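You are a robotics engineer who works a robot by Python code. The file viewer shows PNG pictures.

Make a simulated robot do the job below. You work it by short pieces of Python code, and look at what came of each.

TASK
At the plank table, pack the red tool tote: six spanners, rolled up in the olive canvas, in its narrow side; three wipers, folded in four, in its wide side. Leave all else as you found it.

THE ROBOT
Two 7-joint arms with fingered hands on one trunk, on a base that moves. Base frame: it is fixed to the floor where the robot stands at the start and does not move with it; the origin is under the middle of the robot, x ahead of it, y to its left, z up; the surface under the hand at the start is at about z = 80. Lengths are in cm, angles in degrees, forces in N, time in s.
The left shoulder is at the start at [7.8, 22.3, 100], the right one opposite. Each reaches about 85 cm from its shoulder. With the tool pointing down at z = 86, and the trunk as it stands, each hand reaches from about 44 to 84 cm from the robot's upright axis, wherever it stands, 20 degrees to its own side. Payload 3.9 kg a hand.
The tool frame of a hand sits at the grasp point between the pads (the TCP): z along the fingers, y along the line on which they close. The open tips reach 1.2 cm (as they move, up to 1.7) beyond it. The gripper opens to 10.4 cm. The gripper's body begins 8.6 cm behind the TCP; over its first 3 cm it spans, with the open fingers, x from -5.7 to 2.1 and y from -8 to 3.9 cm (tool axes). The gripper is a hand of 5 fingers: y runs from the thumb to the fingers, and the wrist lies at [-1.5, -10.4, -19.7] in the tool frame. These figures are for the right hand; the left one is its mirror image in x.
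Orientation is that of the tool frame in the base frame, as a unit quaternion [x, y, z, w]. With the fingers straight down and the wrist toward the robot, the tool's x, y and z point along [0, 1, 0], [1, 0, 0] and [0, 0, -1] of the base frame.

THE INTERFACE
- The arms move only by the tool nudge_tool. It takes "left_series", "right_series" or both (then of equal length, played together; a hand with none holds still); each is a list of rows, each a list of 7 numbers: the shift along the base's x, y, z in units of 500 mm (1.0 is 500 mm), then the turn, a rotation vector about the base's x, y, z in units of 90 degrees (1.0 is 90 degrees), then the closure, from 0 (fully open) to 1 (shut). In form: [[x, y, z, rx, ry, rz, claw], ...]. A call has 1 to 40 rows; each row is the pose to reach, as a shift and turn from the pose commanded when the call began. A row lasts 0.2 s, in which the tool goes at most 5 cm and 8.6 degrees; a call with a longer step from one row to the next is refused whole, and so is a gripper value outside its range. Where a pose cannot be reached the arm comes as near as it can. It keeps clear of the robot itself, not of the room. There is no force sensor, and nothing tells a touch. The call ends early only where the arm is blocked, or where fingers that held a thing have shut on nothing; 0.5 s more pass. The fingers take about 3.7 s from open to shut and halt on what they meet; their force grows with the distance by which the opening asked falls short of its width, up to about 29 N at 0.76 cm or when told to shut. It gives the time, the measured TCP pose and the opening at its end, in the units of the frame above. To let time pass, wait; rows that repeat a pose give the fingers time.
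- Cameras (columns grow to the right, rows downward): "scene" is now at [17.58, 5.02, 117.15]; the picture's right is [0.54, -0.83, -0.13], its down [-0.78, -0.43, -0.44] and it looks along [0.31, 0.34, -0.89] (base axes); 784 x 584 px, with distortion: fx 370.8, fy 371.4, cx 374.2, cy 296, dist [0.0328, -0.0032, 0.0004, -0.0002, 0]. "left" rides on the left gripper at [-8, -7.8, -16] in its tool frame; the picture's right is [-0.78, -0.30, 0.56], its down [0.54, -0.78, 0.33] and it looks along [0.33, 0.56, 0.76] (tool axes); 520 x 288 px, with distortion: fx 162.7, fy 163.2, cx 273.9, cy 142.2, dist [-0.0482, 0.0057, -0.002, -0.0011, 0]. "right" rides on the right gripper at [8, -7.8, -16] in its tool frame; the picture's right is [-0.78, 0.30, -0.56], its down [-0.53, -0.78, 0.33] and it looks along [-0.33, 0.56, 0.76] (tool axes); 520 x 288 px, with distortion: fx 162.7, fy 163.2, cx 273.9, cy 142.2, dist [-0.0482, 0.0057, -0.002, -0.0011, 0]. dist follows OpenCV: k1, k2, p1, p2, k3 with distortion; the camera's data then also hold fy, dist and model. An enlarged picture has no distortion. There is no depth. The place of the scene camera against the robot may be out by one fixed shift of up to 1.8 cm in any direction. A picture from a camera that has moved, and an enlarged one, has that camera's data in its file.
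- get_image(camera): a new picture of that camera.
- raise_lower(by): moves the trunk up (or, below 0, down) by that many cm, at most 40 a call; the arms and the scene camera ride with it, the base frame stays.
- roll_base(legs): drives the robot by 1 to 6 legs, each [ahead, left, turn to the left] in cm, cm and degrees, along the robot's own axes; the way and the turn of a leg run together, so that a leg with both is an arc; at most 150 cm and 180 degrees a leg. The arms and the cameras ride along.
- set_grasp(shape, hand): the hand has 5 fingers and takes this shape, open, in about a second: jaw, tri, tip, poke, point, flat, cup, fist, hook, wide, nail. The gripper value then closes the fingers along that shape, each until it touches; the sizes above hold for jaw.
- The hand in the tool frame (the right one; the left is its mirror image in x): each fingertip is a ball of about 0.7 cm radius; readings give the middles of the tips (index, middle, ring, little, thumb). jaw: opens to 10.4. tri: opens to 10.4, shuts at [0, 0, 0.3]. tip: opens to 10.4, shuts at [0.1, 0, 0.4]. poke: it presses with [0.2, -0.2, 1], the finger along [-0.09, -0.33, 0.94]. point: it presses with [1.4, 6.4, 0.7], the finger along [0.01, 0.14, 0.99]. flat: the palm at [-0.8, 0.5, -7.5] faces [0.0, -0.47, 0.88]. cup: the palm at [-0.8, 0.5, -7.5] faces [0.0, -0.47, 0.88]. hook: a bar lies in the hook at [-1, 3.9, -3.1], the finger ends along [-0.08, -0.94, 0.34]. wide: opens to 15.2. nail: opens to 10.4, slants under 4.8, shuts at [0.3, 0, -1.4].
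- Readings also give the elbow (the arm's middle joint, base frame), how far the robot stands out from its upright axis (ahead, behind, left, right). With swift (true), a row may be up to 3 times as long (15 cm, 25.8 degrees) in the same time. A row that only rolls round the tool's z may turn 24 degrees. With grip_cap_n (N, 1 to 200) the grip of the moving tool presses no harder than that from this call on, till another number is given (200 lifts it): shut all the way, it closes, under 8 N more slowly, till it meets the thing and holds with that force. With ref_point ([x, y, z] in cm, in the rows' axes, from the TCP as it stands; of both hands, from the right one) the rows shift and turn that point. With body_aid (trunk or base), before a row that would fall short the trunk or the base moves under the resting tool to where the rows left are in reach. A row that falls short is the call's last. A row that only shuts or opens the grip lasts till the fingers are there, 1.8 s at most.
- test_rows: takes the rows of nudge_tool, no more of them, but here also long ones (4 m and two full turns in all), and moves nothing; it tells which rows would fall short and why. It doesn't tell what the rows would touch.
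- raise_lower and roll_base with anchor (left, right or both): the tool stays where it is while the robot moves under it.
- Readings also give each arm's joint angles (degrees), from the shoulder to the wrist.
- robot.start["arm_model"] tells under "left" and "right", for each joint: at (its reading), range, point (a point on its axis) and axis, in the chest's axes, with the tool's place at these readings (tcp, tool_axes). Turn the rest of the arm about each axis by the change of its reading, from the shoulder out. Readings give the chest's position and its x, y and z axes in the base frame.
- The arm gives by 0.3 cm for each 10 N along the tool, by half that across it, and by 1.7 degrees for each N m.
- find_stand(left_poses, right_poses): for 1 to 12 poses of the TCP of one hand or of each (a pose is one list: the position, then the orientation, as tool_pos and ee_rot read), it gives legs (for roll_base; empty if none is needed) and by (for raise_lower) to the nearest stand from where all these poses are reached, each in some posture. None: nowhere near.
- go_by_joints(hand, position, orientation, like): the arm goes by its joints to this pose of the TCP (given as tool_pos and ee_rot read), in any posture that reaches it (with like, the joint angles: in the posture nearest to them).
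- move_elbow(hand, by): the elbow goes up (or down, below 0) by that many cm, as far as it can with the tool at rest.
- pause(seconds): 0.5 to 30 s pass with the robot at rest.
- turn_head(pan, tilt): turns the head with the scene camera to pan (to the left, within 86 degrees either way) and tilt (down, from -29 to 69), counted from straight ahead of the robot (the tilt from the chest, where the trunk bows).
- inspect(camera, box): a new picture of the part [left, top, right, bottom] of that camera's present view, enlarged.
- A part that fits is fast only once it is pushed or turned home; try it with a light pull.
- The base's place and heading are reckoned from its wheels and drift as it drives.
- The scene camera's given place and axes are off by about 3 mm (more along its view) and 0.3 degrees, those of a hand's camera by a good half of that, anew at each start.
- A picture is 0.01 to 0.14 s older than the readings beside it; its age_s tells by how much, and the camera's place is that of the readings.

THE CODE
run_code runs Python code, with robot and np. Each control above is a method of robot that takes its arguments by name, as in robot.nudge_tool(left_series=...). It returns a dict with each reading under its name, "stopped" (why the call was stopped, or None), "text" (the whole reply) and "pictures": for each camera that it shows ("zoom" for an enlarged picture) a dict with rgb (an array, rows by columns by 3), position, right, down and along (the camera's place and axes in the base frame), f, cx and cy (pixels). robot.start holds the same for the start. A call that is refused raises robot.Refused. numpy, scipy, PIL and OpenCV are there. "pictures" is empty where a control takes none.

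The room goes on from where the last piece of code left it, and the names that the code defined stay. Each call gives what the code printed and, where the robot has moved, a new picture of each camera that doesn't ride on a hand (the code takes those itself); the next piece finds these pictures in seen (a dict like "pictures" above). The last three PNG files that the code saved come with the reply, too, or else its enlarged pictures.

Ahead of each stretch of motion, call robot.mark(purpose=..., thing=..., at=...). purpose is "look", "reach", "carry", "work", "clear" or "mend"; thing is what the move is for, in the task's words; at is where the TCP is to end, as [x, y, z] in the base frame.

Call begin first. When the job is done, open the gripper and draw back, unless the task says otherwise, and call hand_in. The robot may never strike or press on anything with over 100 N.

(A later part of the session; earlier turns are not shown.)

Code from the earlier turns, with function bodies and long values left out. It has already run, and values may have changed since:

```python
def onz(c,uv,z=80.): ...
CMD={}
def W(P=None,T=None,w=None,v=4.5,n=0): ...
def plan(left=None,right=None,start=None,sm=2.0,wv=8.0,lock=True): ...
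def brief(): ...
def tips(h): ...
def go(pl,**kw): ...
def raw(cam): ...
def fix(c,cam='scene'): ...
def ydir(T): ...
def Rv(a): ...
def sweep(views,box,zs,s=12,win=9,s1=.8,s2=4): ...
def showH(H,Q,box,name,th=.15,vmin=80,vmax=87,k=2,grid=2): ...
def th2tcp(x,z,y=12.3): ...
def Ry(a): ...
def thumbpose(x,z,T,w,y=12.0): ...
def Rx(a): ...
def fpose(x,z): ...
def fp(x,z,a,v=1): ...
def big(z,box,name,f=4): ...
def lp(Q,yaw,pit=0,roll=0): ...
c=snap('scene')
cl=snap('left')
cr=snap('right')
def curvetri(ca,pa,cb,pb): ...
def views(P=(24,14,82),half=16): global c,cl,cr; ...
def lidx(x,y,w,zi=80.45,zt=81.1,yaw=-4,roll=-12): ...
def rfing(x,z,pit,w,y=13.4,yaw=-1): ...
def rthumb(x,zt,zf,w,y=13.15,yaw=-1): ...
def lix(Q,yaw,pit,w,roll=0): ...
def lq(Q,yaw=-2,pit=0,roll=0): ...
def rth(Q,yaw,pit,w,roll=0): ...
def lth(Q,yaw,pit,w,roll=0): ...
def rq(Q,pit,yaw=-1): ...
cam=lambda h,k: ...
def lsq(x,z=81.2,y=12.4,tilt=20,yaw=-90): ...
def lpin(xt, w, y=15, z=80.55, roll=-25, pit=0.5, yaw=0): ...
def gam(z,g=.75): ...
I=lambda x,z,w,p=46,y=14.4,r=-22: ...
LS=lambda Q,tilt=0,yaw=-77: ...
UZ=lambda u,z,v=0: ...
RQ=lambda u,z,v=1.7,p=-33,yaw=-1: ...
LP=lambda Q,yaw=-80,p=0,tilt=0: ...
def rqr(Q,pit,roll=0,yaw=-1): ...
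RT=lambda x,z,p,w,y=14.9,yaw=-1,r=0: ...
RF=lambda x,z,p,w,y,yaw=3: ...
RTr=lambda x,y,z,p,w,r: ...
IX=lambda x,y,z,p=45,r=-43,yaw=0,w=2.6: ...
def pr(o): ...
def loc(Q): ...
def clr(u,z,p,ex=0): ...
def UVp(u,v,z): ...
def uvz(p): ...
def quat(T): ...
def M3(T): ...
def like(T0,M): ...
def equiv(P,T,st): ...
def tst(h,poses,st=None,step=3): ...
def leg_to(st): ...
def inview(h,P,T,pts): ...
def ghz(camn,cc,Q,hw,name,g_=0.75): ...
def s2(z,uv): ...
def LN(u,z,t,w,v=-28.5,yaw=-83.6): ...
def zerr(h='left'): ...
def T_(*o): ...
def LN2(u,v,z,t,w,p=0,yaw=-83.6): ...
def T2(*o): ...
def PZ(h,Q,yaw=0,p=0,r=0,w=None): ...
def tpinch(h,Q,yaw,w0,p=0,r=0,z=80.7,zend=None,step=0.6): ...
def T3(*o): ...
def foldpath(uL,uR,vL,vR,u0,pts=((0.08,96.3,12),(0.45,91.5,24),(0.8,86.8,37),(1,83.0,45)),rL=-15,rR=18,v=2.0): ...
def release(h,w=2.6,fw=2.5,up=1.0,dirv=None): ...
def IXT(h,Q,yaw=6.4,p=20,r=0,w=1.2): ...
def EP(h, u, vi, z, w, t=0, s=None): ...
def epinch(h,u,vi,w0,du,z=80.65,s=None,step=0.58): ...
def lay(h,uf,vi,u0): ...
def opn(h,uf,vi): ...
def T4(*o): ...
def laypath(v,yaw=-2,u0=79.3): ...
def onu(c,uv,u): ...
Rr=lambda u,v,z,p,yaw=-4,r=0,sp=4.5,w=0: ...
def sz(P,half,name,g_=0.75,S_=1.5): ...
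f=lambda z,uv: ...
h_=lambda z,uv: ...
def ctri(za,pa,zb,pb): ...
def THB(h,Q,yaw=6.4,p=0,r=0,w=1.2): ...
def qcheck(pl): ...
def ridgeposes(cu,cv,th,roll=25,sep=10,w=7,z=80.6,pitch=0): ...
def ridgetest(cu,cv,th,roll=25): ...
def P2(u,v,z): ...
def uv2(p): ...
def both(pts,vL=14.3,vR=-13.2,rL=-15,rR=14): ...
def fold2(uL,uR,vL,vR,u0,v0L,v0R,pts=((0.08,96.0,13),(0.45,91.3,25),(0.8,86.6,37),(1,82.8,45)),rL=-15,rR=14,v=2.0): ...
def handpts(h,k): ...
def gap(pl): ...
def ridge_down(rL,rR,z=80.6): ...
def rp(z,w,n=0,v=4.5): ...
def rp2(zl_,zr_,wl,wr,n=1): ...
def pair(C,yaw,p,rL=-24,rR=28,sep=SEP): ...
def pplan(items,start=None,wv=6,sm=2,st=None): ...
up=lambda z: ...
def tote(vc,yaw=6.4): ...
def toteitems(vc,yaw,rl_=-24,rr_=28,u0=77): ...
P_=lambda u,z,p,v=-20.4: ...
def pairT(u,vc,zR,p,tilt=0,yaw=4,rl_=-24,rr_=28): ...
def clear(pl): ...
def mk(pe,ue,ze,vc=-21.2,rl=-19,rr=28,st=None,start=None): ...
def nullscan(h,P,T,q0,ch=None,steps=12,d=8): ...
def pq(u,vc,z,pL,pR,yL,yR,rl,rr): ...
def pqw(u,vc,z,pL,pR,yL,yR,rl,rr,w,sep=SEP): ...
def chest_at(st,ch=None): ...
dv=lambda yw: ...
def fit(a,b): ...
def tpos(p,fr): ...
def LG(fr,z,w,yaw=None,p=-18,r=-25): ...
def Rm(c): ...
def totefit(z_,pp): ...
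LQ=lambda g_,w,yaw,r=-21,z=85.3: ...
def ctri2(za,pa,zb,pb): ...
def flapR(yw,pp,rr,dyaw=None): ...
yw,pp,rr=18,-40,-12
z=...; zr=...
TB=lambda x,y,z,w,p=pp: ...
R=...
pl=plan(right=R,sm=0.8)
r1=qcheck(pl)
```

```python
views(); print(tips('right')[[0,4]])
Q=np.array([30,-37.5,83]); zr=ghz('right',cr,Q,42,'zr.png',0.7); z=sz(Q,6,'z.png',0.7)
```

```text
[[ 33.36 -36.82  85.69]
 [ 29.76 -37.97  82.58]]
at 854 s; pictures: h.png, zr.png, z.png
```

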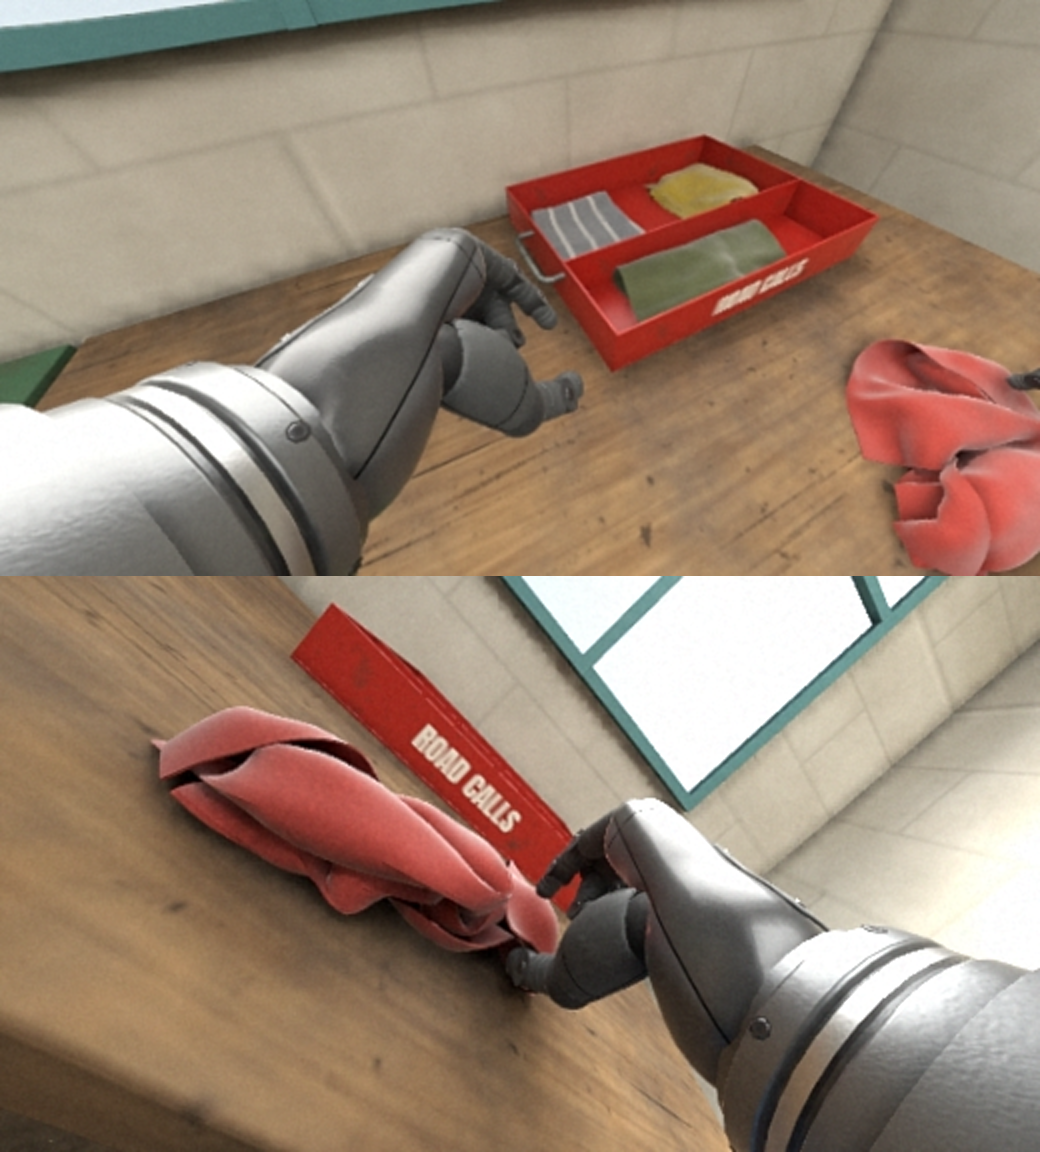

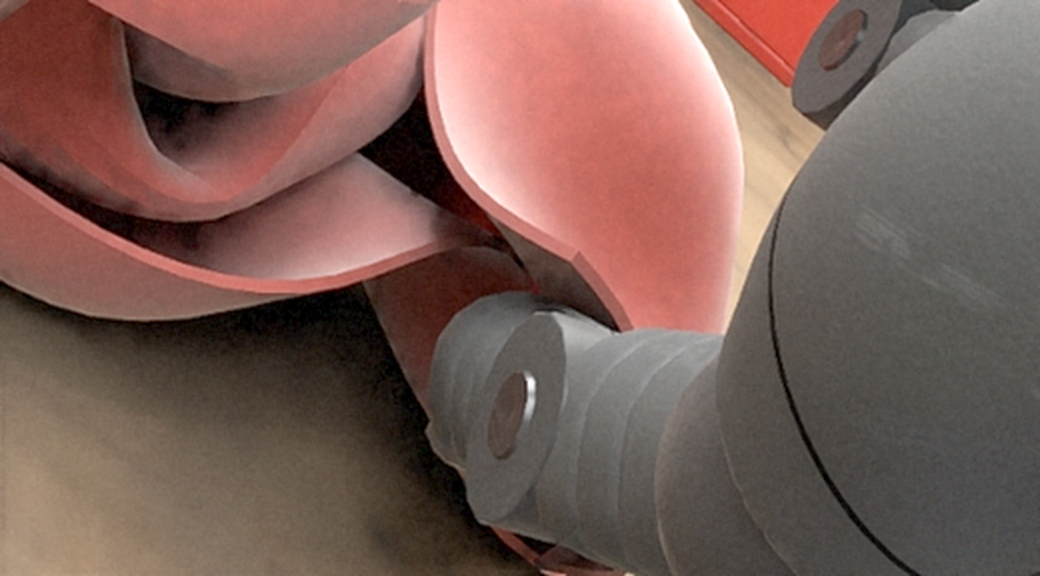

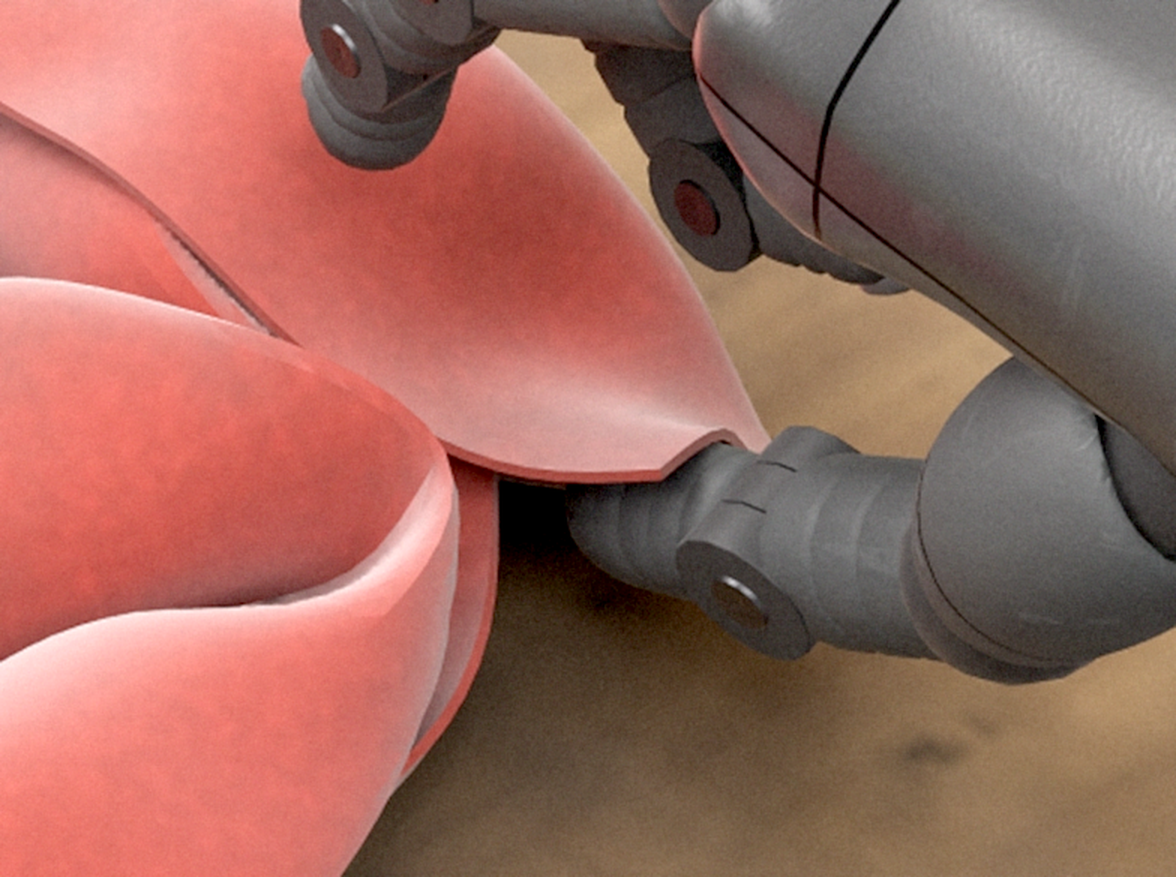

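```python
CMD['right'][2]=3.3
R=[W(*TB(29.8+0.35*min(k/3,1),-37.95+0.1*min(k/3,1),82.6+0.3*k/6,3.3*(1-k/6)),n=1.1) for k in range(1,7)]+[W(*TB(30.15,-37.85,82.9,0),n=2)]
pl=plan(right=R,sm=0.8); r1=qcheck(pl); print(r1)
if r1=='OK':
    try: go(pl,grip_cap_n=15)
    except RuntimeError: pass
    views(); brief(); print(tips('right')[[0,4]])
    Q=np.array([30.5,-37.5,83.5]); zr=ghz('right',cr,Q,42,'zr.png',0.7); z=sz(Q,6,'z.png',0.7)
```

```text
OK
t 856.9 rows 10 wall 9
left [43.98, 2.3, 96.28] ypr [ -0.09  -9.98 -34.93] w 3.1 q [93.0, 41.4, -84.5, 106.9, 46.9, -50.6, 93.5] elb [18.9, 42.7, 107.7] err [-0.02  0.   -0.01]
right [30.5, -37.66, 83.58] ypr [ 18.04 -39.84 -11.9 ] w 0.0 q [-17.2, 60.5, 9.3, 118.4, -153.0, 12.9, -157.3] elb [-19.5, -47.7, 93.9] err [ 0.02  0.02 -0.01]
[[ 31.27 -37.36  83.84]
 [ 30.14 -37.84  82.79]]
at 857 s; pictures: scene, h.png, zr.png, z.png
```

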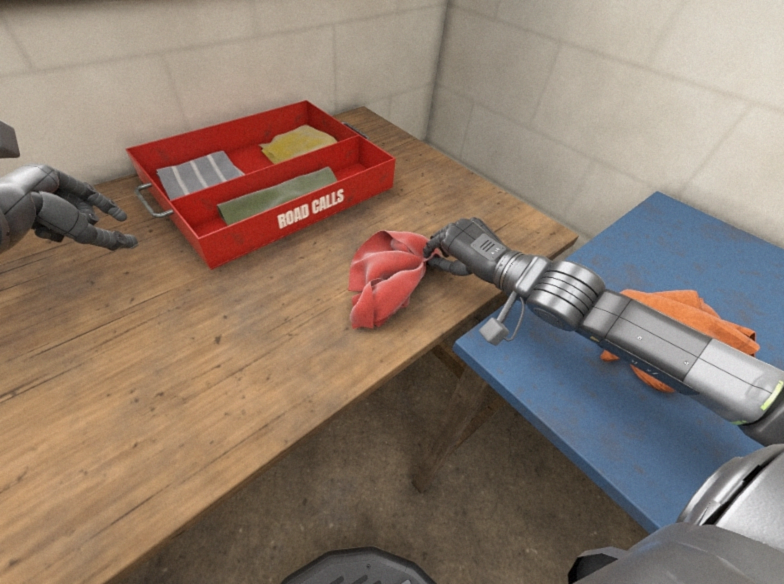

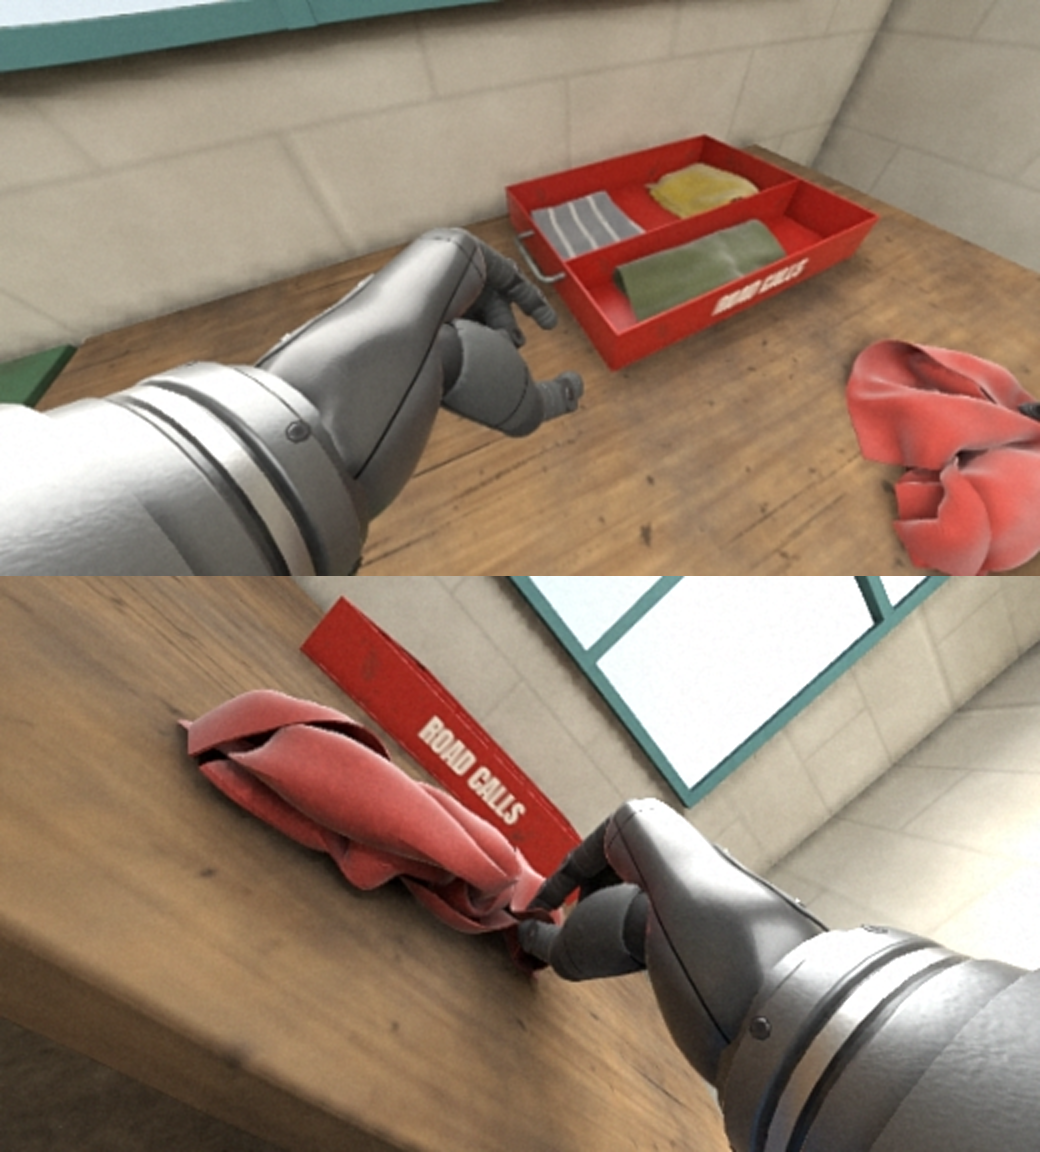

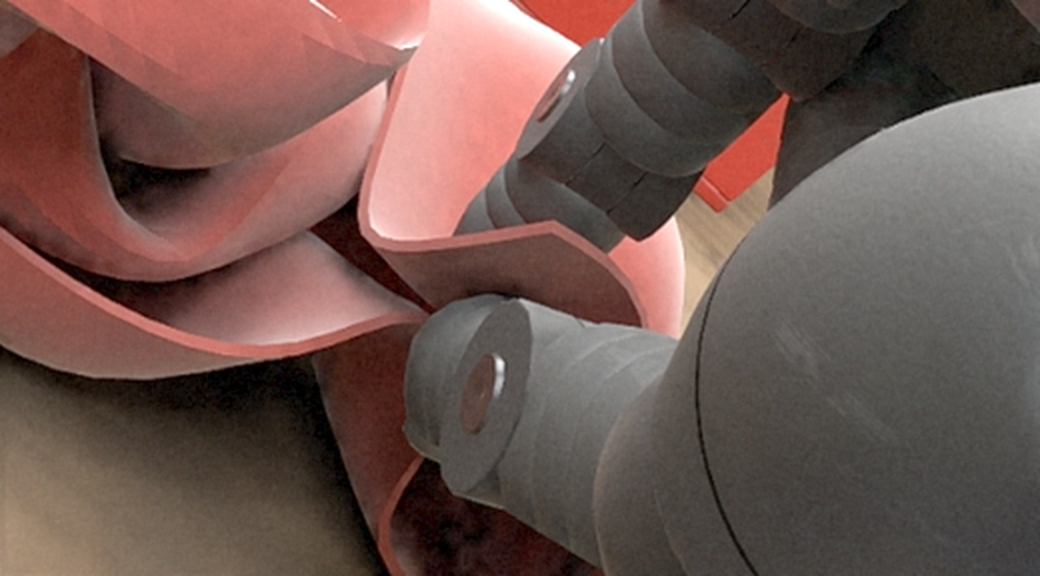

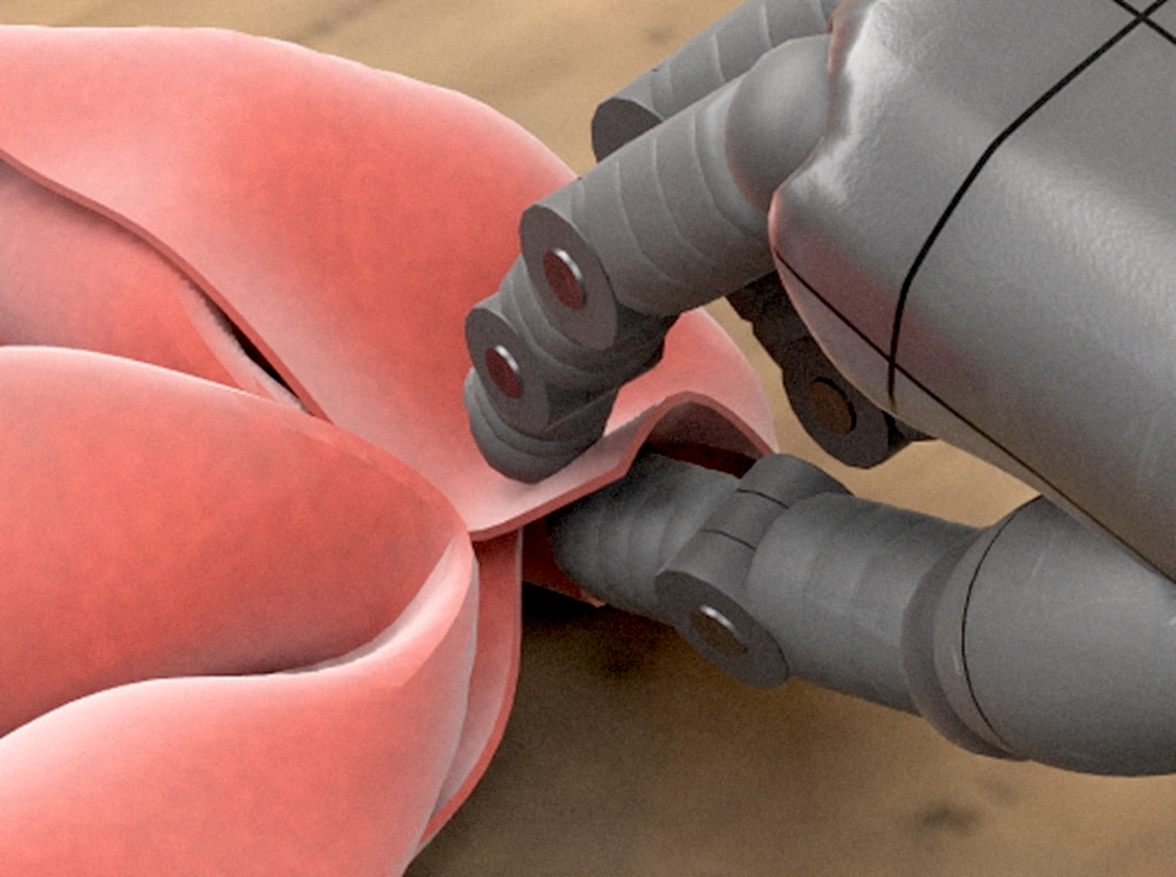

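```python
CMD['right'][2]=0
R=[W(*PZ('right',[32.5,-36.5,89],16,-30,-9,0),v=1.8),W(*PZ('right',[35,-32,97],12,-17,0,0),v=2.5),W(*PZ('right',[37,-26,104],8,-8,10,0),v=2.5)]
pl=plan(right=R,wv=6); r1=qcheck(pl); print(r1)
if r1=='OK':
    robot.mark(purpose='work',thing='red wiper',at=[float(x) for x in pl['right'][-1][0]])
    go(pl); views(); brief()
    z=sz([35,-26,90],18,'z.png',0.7)
```

```text
OK
t 860.1 rows 13 wall 11
left [43.99, 2.32, 96.27] ypr [ -0.09  -9.98 -34.93] w 3.1 q [93.0, 41.5, -84.5, 107.2, 46.9, -50.7, 93.7] elb [18.9, 42.8, 107.7] err [-0.01  0.02 -0.02]
right [36.98, -26.04, 104.38] ypr [ 8.04 -8.04  9.87] w 0.0 q [72.4, 49.3, -30.2, 105.7, -112.0, 89.0, -150.9] elb [6.2, -45.5, 101.7] err [0.02 0.03 0.04]
at 860 s; pictures: scene, h.png, z.png
```

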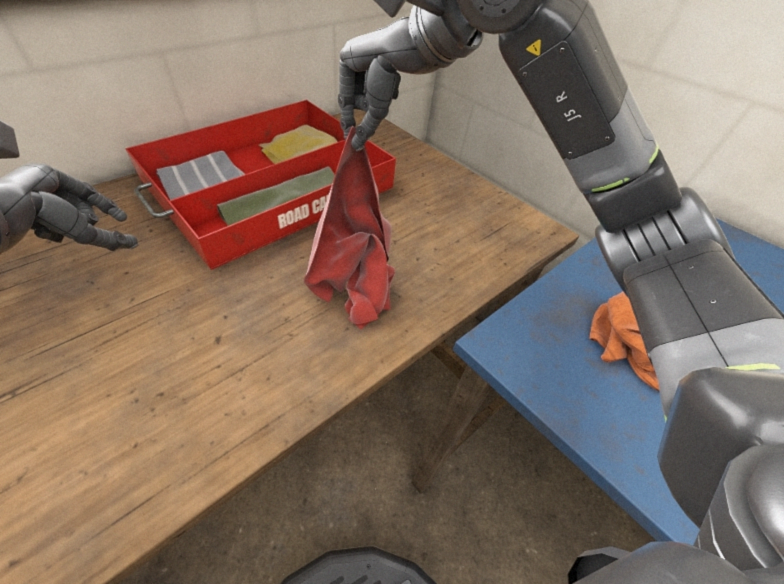

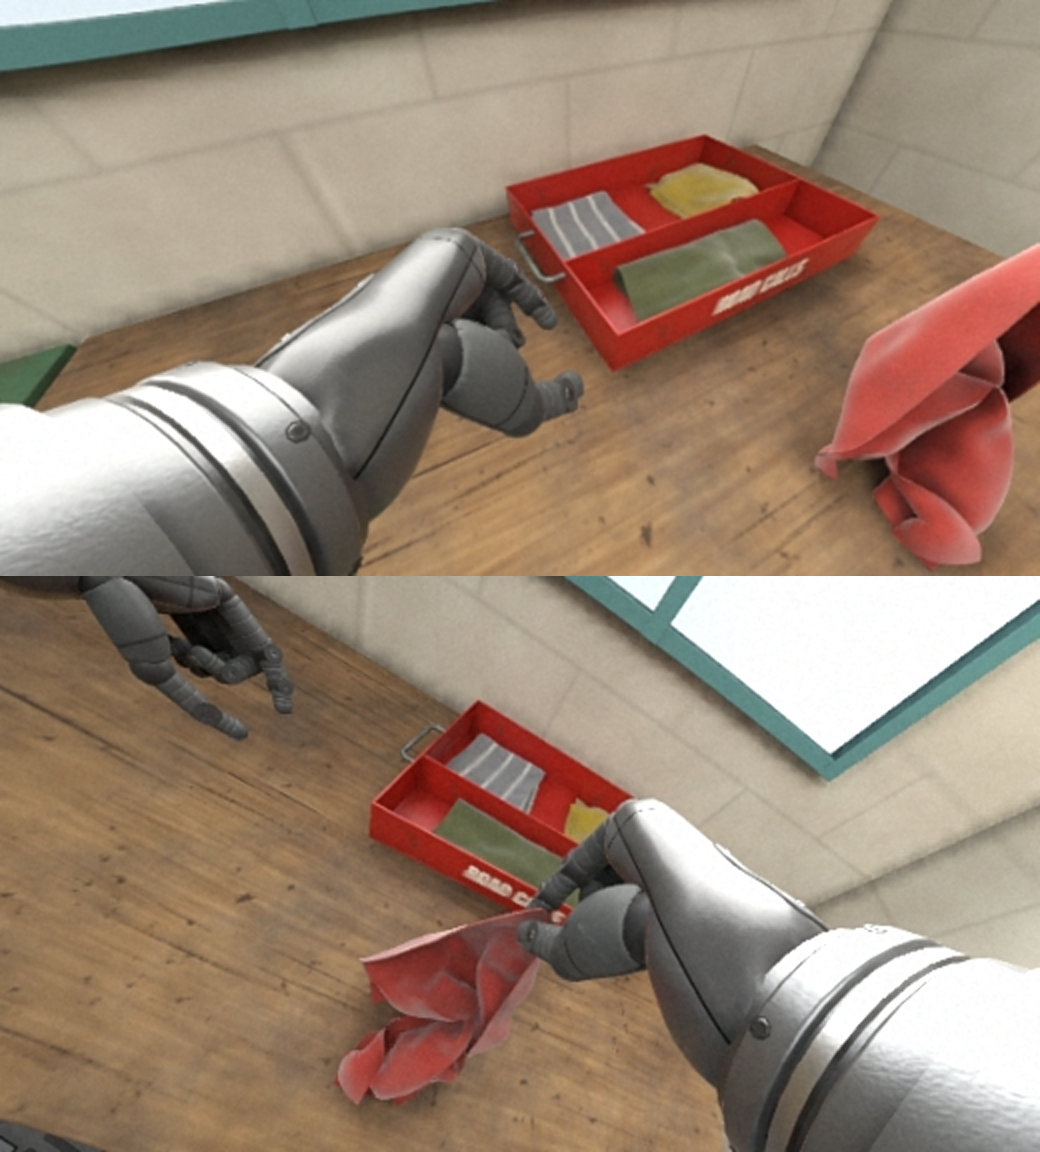

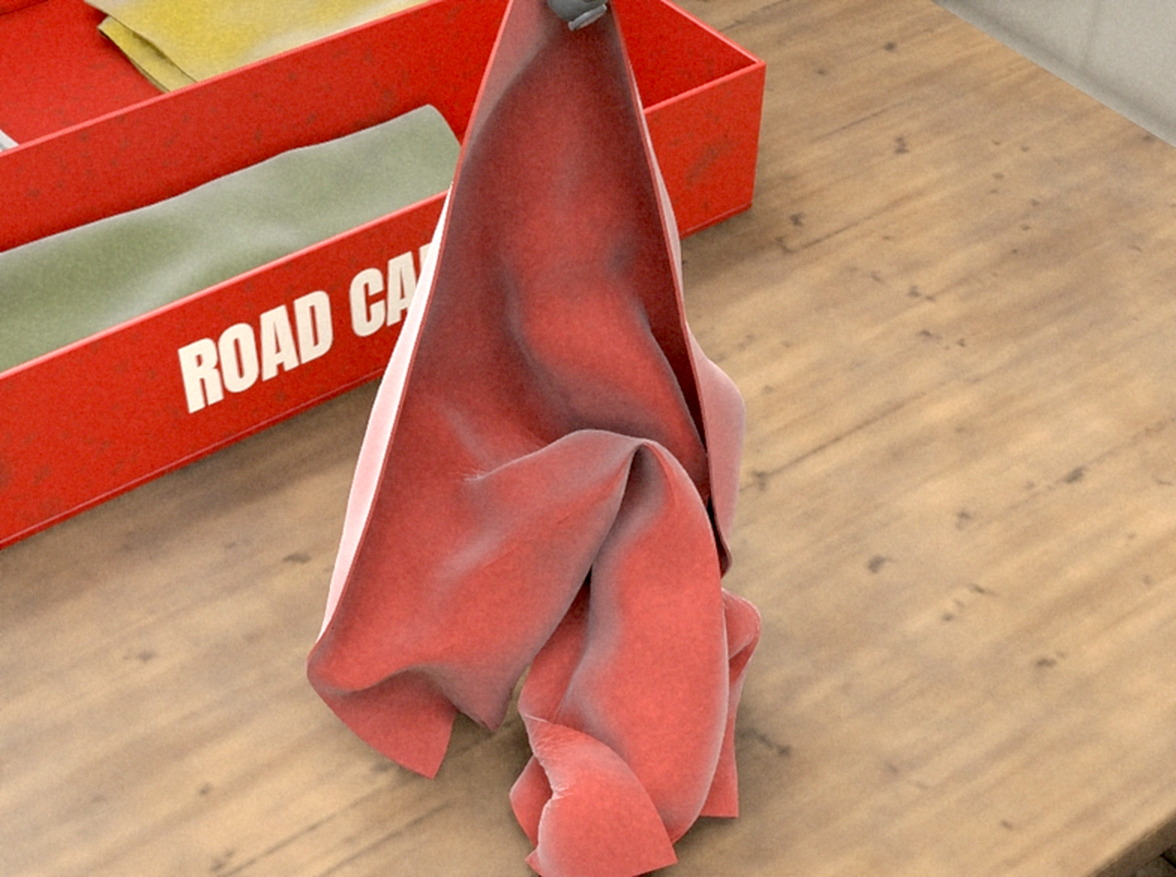

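```python
R=[W(*PZ('right',[38,-23,111],6,-15,14,0),v=2.4),W(*PZ('right',[39,-19,117],5,-22,16,0),v=2.2)]
L=[W(*PZ('left',[40,1,92],0,-10,-42,3.0),v=2),W(*PZ('left',[36,-3,90],0,-10,-50,3.0),v=2)]
pl=plan(left=L,right=R,wv=6); r1=qcheck(pl); print(r1,min(gap(pl)))
if r1=='OK':
    robot.mark(purpose='work',thing='red wiper',at=[float(x) for x in pl['right'][-1][0]])
    go(pl); views(); brief()
    z=sz([37,-19,92],18,'z.png',0.7)
```

```text
OK 23.5
t 863.0 rows 9 wall 9
left [35.95, -2.71, 90.21] ypr [  0.05  -9.91 -49.97] w 3.1 q [72.4, 41.5, -80.0, 119.4, 18.5, -46.5, 115.5] elb [16.8, 42.9, 98.9] err [-0.01  0.02 -0.01]
right [38.94, -19.15, 117.36] ypr [  5.   -22.12  16.1 ] w 0.0 q [86.5, 38.9, -30.2, 104.0, -117.7, 89.2, -141.0] elb [11.7, -41.6, 106.3] err [ 0.06 -0.04  0.05]
at 864 s; pictures: scene, h.png, z.png
```

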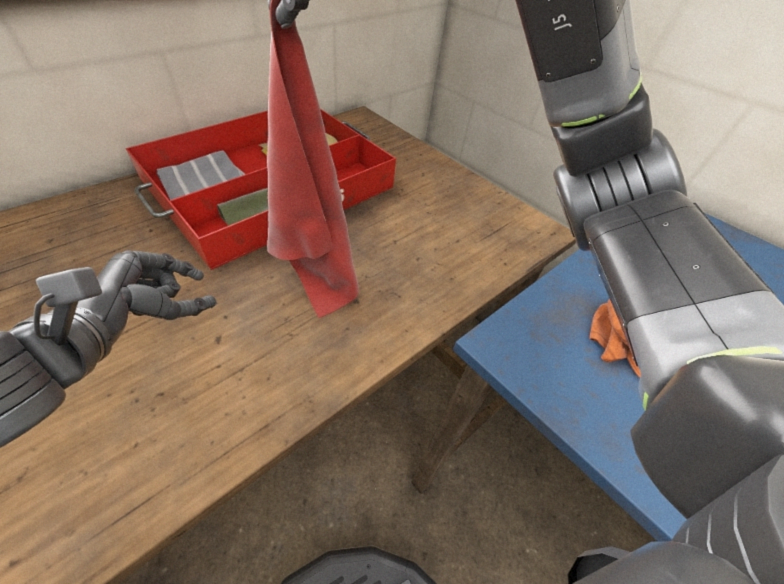

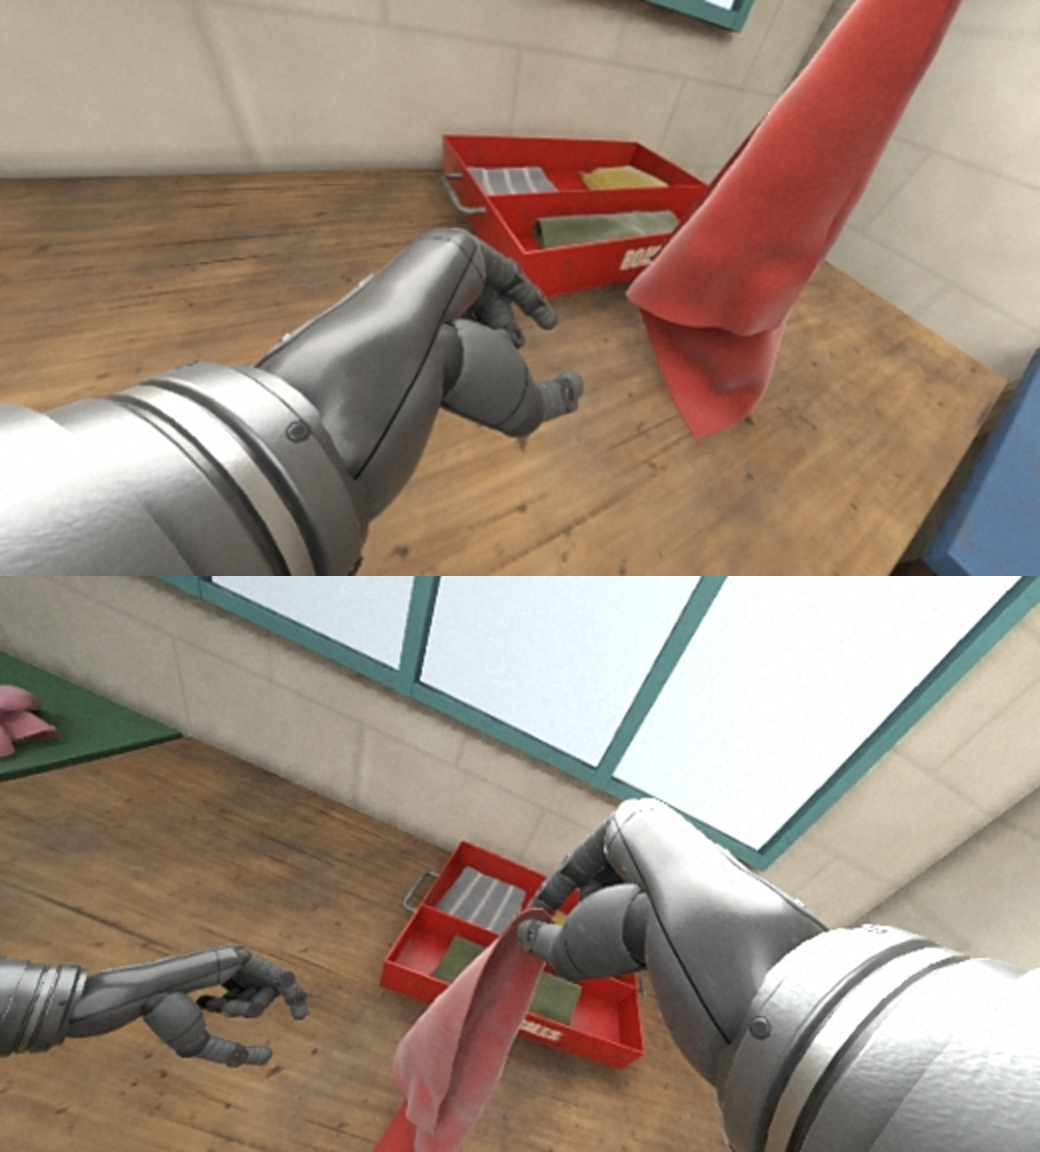

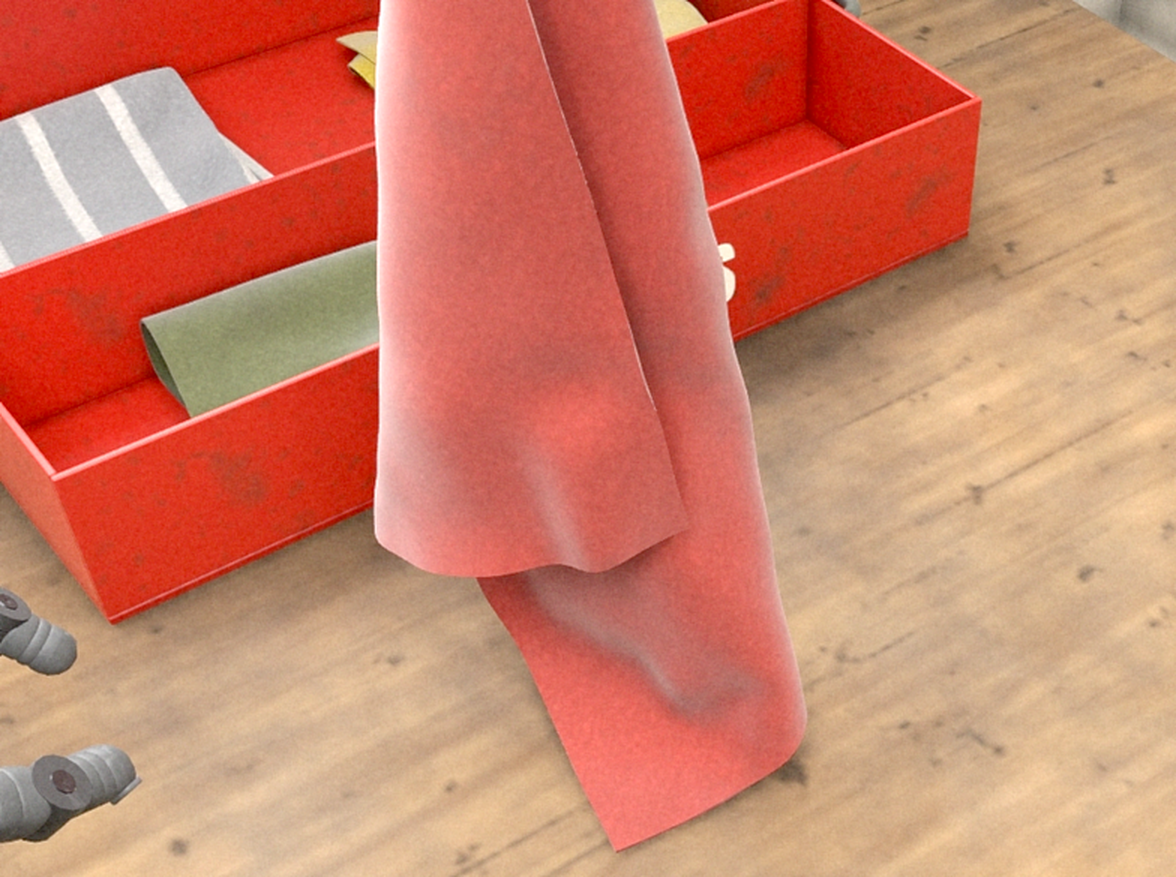

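```python
zl=ghz('left',cl,np.array([37,-20,89]),60,'zl.png',0.8)
zr=ghz('right',cr,np.array([37,-19,89]),60,'zr.png',0.8)
print(np.round(cl['position'],1),np.round(cr['position'],1),c['position'])
```

```text
[ 25.5   4.4 105. ] [ 24.7 -17.2 130.9] [ -1.84  -2.5  127.25]
at 864 s; pictures: zl.png, zr.png
```

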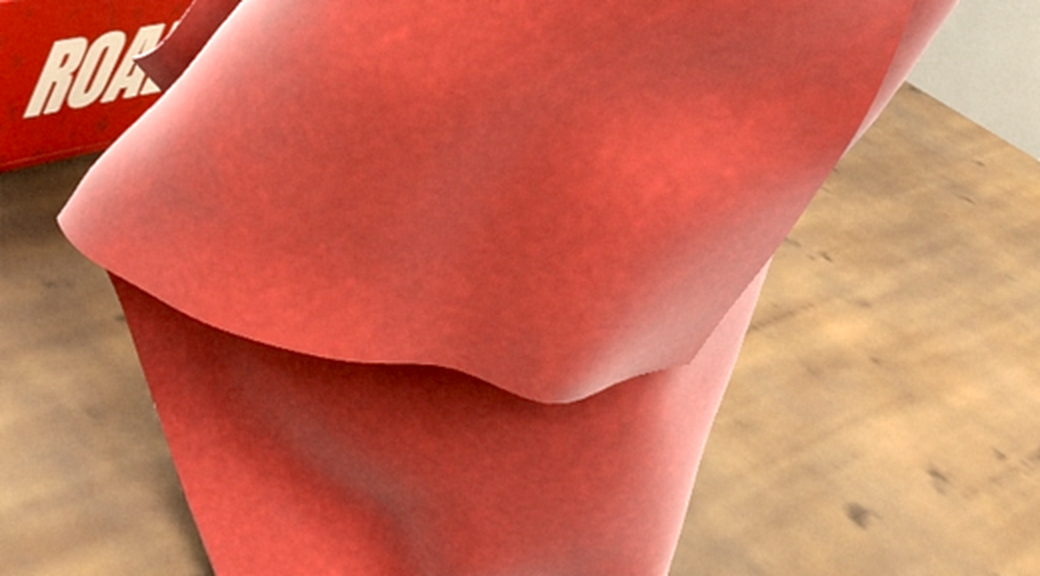

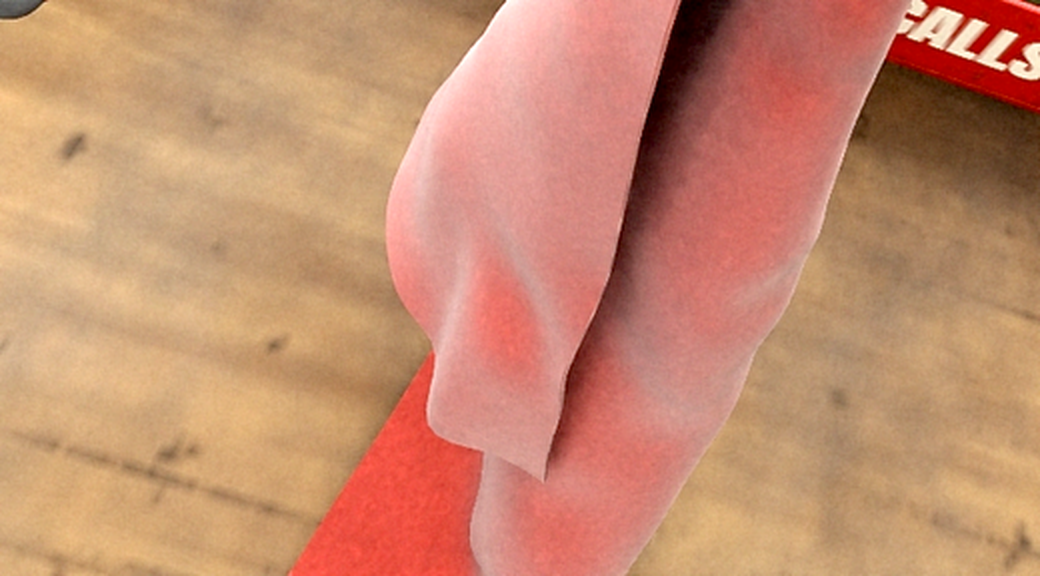

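```python
print('R1',T2((zl,(690,363)),(zr,(545,480)),f(z,(687,527))))
print('C edge');ctri2(zl,np.array([(620,385),(555,403),(490,383),(420,366),(300,352),(180,313),(100,265),(60,220)])/2,z,np.array([(687,527),(650,548),(600,571),(555,566),(500,576),(450,575),(405,560),(376,535)])/1.5)
print('A edge');ctri2(z,np.array([(672,460),(645,380),(610,260),(560,110)])/1.5,zr,np.array([(545,480),(560,400),(580,340),(610,275),(640,140),(680,0)])/2)
print('R4',onz(z,np.array((617,852))/1.5,80),'R3',T2((zl,(135,58)),(zl,(135,58))) if False else '')
```

```text
R1 ([33.89, -20.76, 90.09], [0.07, 0.03, 0.05])
C edge
[310. 192.] [ 31.61 -12.82  93.86] 0.0
[278. 202.] [ 33.98 -17.77  89.54] 0.07
[245. 192.] [ 35.12 -17.99  88.6 ] 0.0
[210. 183.] [ 36.29 -17.84  87.77] 0.0
[150. 176.] [ 40.39 -20.91  82.94] 0.0
[ 90. 156.] [ 39.26 -14.4   86.8 ] 0.0
[ 50. 132.] [ 41.12 -13.65  86.51] 0.0
[ 30. 110.] [ 42.56 -13.53  86.32] 0.16
A edge
[448. 307.] [ 33.9  -20.33  92.99] 0.01
[430. 253.] [ 34.32 -19.83  95.82] 0.0
[407. 173.] [ 35.3  -19.48  99.29] 0.01
[373.  73.] [ 35.82 -18.67 103.61] 0.0
R4 [ 30.97 -16.13  80.  ] R3
at 864 s; pictures: none, as the robot has not moved
```

```python
for tgt in([42,-8,116],[42,-14,116]):
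  for ye,pe,re in((-80,0,45),(-70,0,50),(-90,5,55),(-80,-10,55)):
    R=[W(*PZ('right',[40,-16,117],ye*0.4,(pe-22)/2,(re+16)/2+5,0),v=2),W(*PZ('right',tgt,ye,pe,re,0),v=2)]
    pl=plan(right=R,wv=7); print(tgt,ye,pe,re,qcheck(pl))
for yl,rl_ in((60,-45),(75,-45),(90,-50)):
    L=[W(*PZ('left',[33,3,90],yl*0.6,-10,rl_,3.5),v=2),W(*PZ('left',[35,-3,89],yl,-10,rl_,3.5),v=2),W(*PZ('left',[41,-4,89],yl,-10,rl_,3.5),v=2)]
    print(yl,rl_,qcheck(plan(left=L,wv=7)))
```

```text
[42, -8, 116] -80 0 45 OK
[42, -8, 116] -70 0 50 OK
[42, -8, 116] -90 5 55 OK
[42, -8, 116] -80 -10 55 OK
[42, -14, 116] -80 0 45 OK
[42, -14, 116] -70 0 50 OK
[42, -14, 116] -90 5 55 OK
[42, -14, 116] -80 -10 55 OK
60 -45 OK
75 -45 row 12: the arm would meet the robot's body short by 0.8 cm and 3.0 degrees
90 -50 row 13: the arm would meet the robot's body short by 1.4 cm and 8.0 degrees
at 864 s; pictures: scene
```

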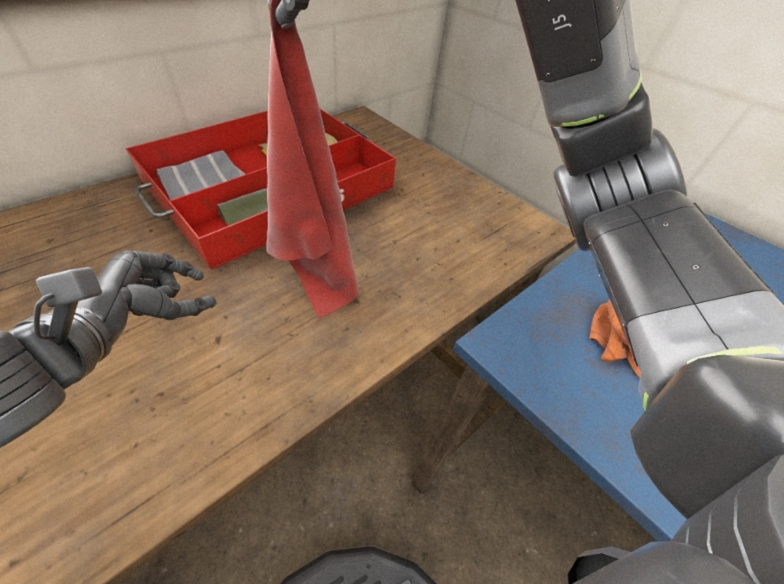

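```python
R=[W(*PZ('right',[40,-16.5,117],-35,-9,38,0),v=2),W(*PZ('right',[41,-13,116.5],-90,3,48,0),v=2)]
L=[W(*PZ('left',[32,0,90.5],20,-10,-48,3.5),v=2),W(*PZ('left',[29,-2,90],42,-10,-45,3.5),v=2)]
pl=plan(left=L,right=R,wv=6.5); r1=qcheck(pl); print(r1,min(gap(pl)))
if r1=='OK':
    robot.mark(purpose='work',thing='red wiper',at=[float(x) for x in pl['right'][-1][0]])
    go(pl); views(); brief()
    z=sz([39,-12,90],14,'z.png',0.7)
```

```text
OK 16.5
STOPPED stopped in row 17 (left hand): the arm was blocked; the commanded pose is now the measured one t: 868.3
left_tool_pos: [29.32, -2.48, 91.4]
left_ee_rot: [0.442, 0.802, -0.099, 0.389]
left_grip_width: 3.61
left_shape: tip
left_fingertips: [[0.0, 2.55, 0.43], [0.96, -0.46, -4.72], [2.48, -0.72, -5.57], [3.79, -0.82, -6.14], [0.03, -2.55, 0.26]]
left_joint angles: [51.1, 12.4, -69.1, 130.5, -16.4, -112.6, 115.8]
left_elbow: [14.9, 28.0, 86.7]
right_tool_pos: [40.67, -13.61, 116.75]
right_ee_rot: [0.914, 0.06, 0.4, -0.034]
right_grip_width: 0.0
right_shape: tip
right_fingertips: [[0.11, 0.8, 0.31], [-0.79, -0.26, -5.84], [-2.39, -0.39, -6.62], [-3.66, -0.56, -6.99], [-0.1, -0.69, 0.37]]
right_joint angles: [121.4, 23.9, -83.7, 99.7, -122.9, 114.8, -26.1]
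right_elbow: [14.2, -33.4, 122.4]
left joints allow a turn about the tool's z of: [290.0, -20.0]
right joints allow a turn about the tool's z of: [220.0, -130.0]
trunk travel left (down, up): [-21.3, 17.9]
robot x, y, heading: [-14.98, 3.15, -5.0]
stands out: [58.0, 41.0, 35.0, 40.0]
chest position: [-14.36, 2.86, 109.66]
chest axes: [[0.9895, -0.0856, -0.1164], [0.0863, 0.9963, 0.0009], [0.1159, -0.0109, 0.9932]]
head pan, tilt: [-28.0, 44.0]
stopped in row 17 (left hand): the arm was blocked; the commanded pose is now the measured one
Traceback (most recent call last):
  File "code468", line 6, in <module>
    go(pl); views(); brief()
    ~~^^^^
  File "code13", line 65, in go
    print('STOPPED',r['stopped'],r['text']);sync();raise RuntimeError('stopped')
                                                   ^^^^^^^^^^^^^^^^^^^^^^^^^^^^^
RuntimeError: stopped
at 868 s; pictures: scene
```

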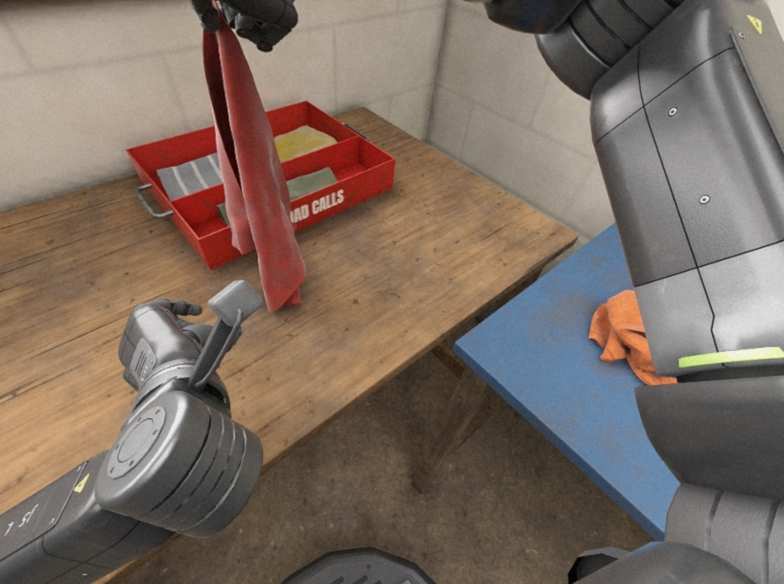

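```python
CMD['right'][2]=0; CMD['left'][2]=3.5
L=[W(*PZ('left',[31,0,95.5],22,-10,-46,3.5),v=1.8)]
pl=plan(left=L,wv=6.5,sm=1); r1=qcheck(pl); print(r1)
robot.mark(purpose='mend',thing='red wiper',at=[float(x) for x in pl['left'][-1][0]])
go(pl); views(); brief()
z=sz([39,-12,90],14,'z.png',0.7)
zl=ghz('left',cl,np.array([39,-12,89]),60,'zl.png',0.8)
```

```text
OK
t 871.4 rows 4 wall 5
left [30.85, 0.28, 95.8] ypr [ 22.38 -10.24 -46.14] w 3.61 q [53.4, 23.7, -55.1, 137.1, 5.0, -98.8, 106.2] elb [15.4, 34.5, 89.2] err [-0.02  0.06  0.06]
right [40.66, -13.51, 116.81] ypr [-82.07   0.66  47.32] w 0.0 q [121.4, 23.9, -83.7, 99.7, -122.9, 114.9, -26.1] elb [14.2, -33.4, 122.4] err [-0.01  0.1   0.06]
at 871 s; pictures: scene, h.png, z.png, zl.png
```

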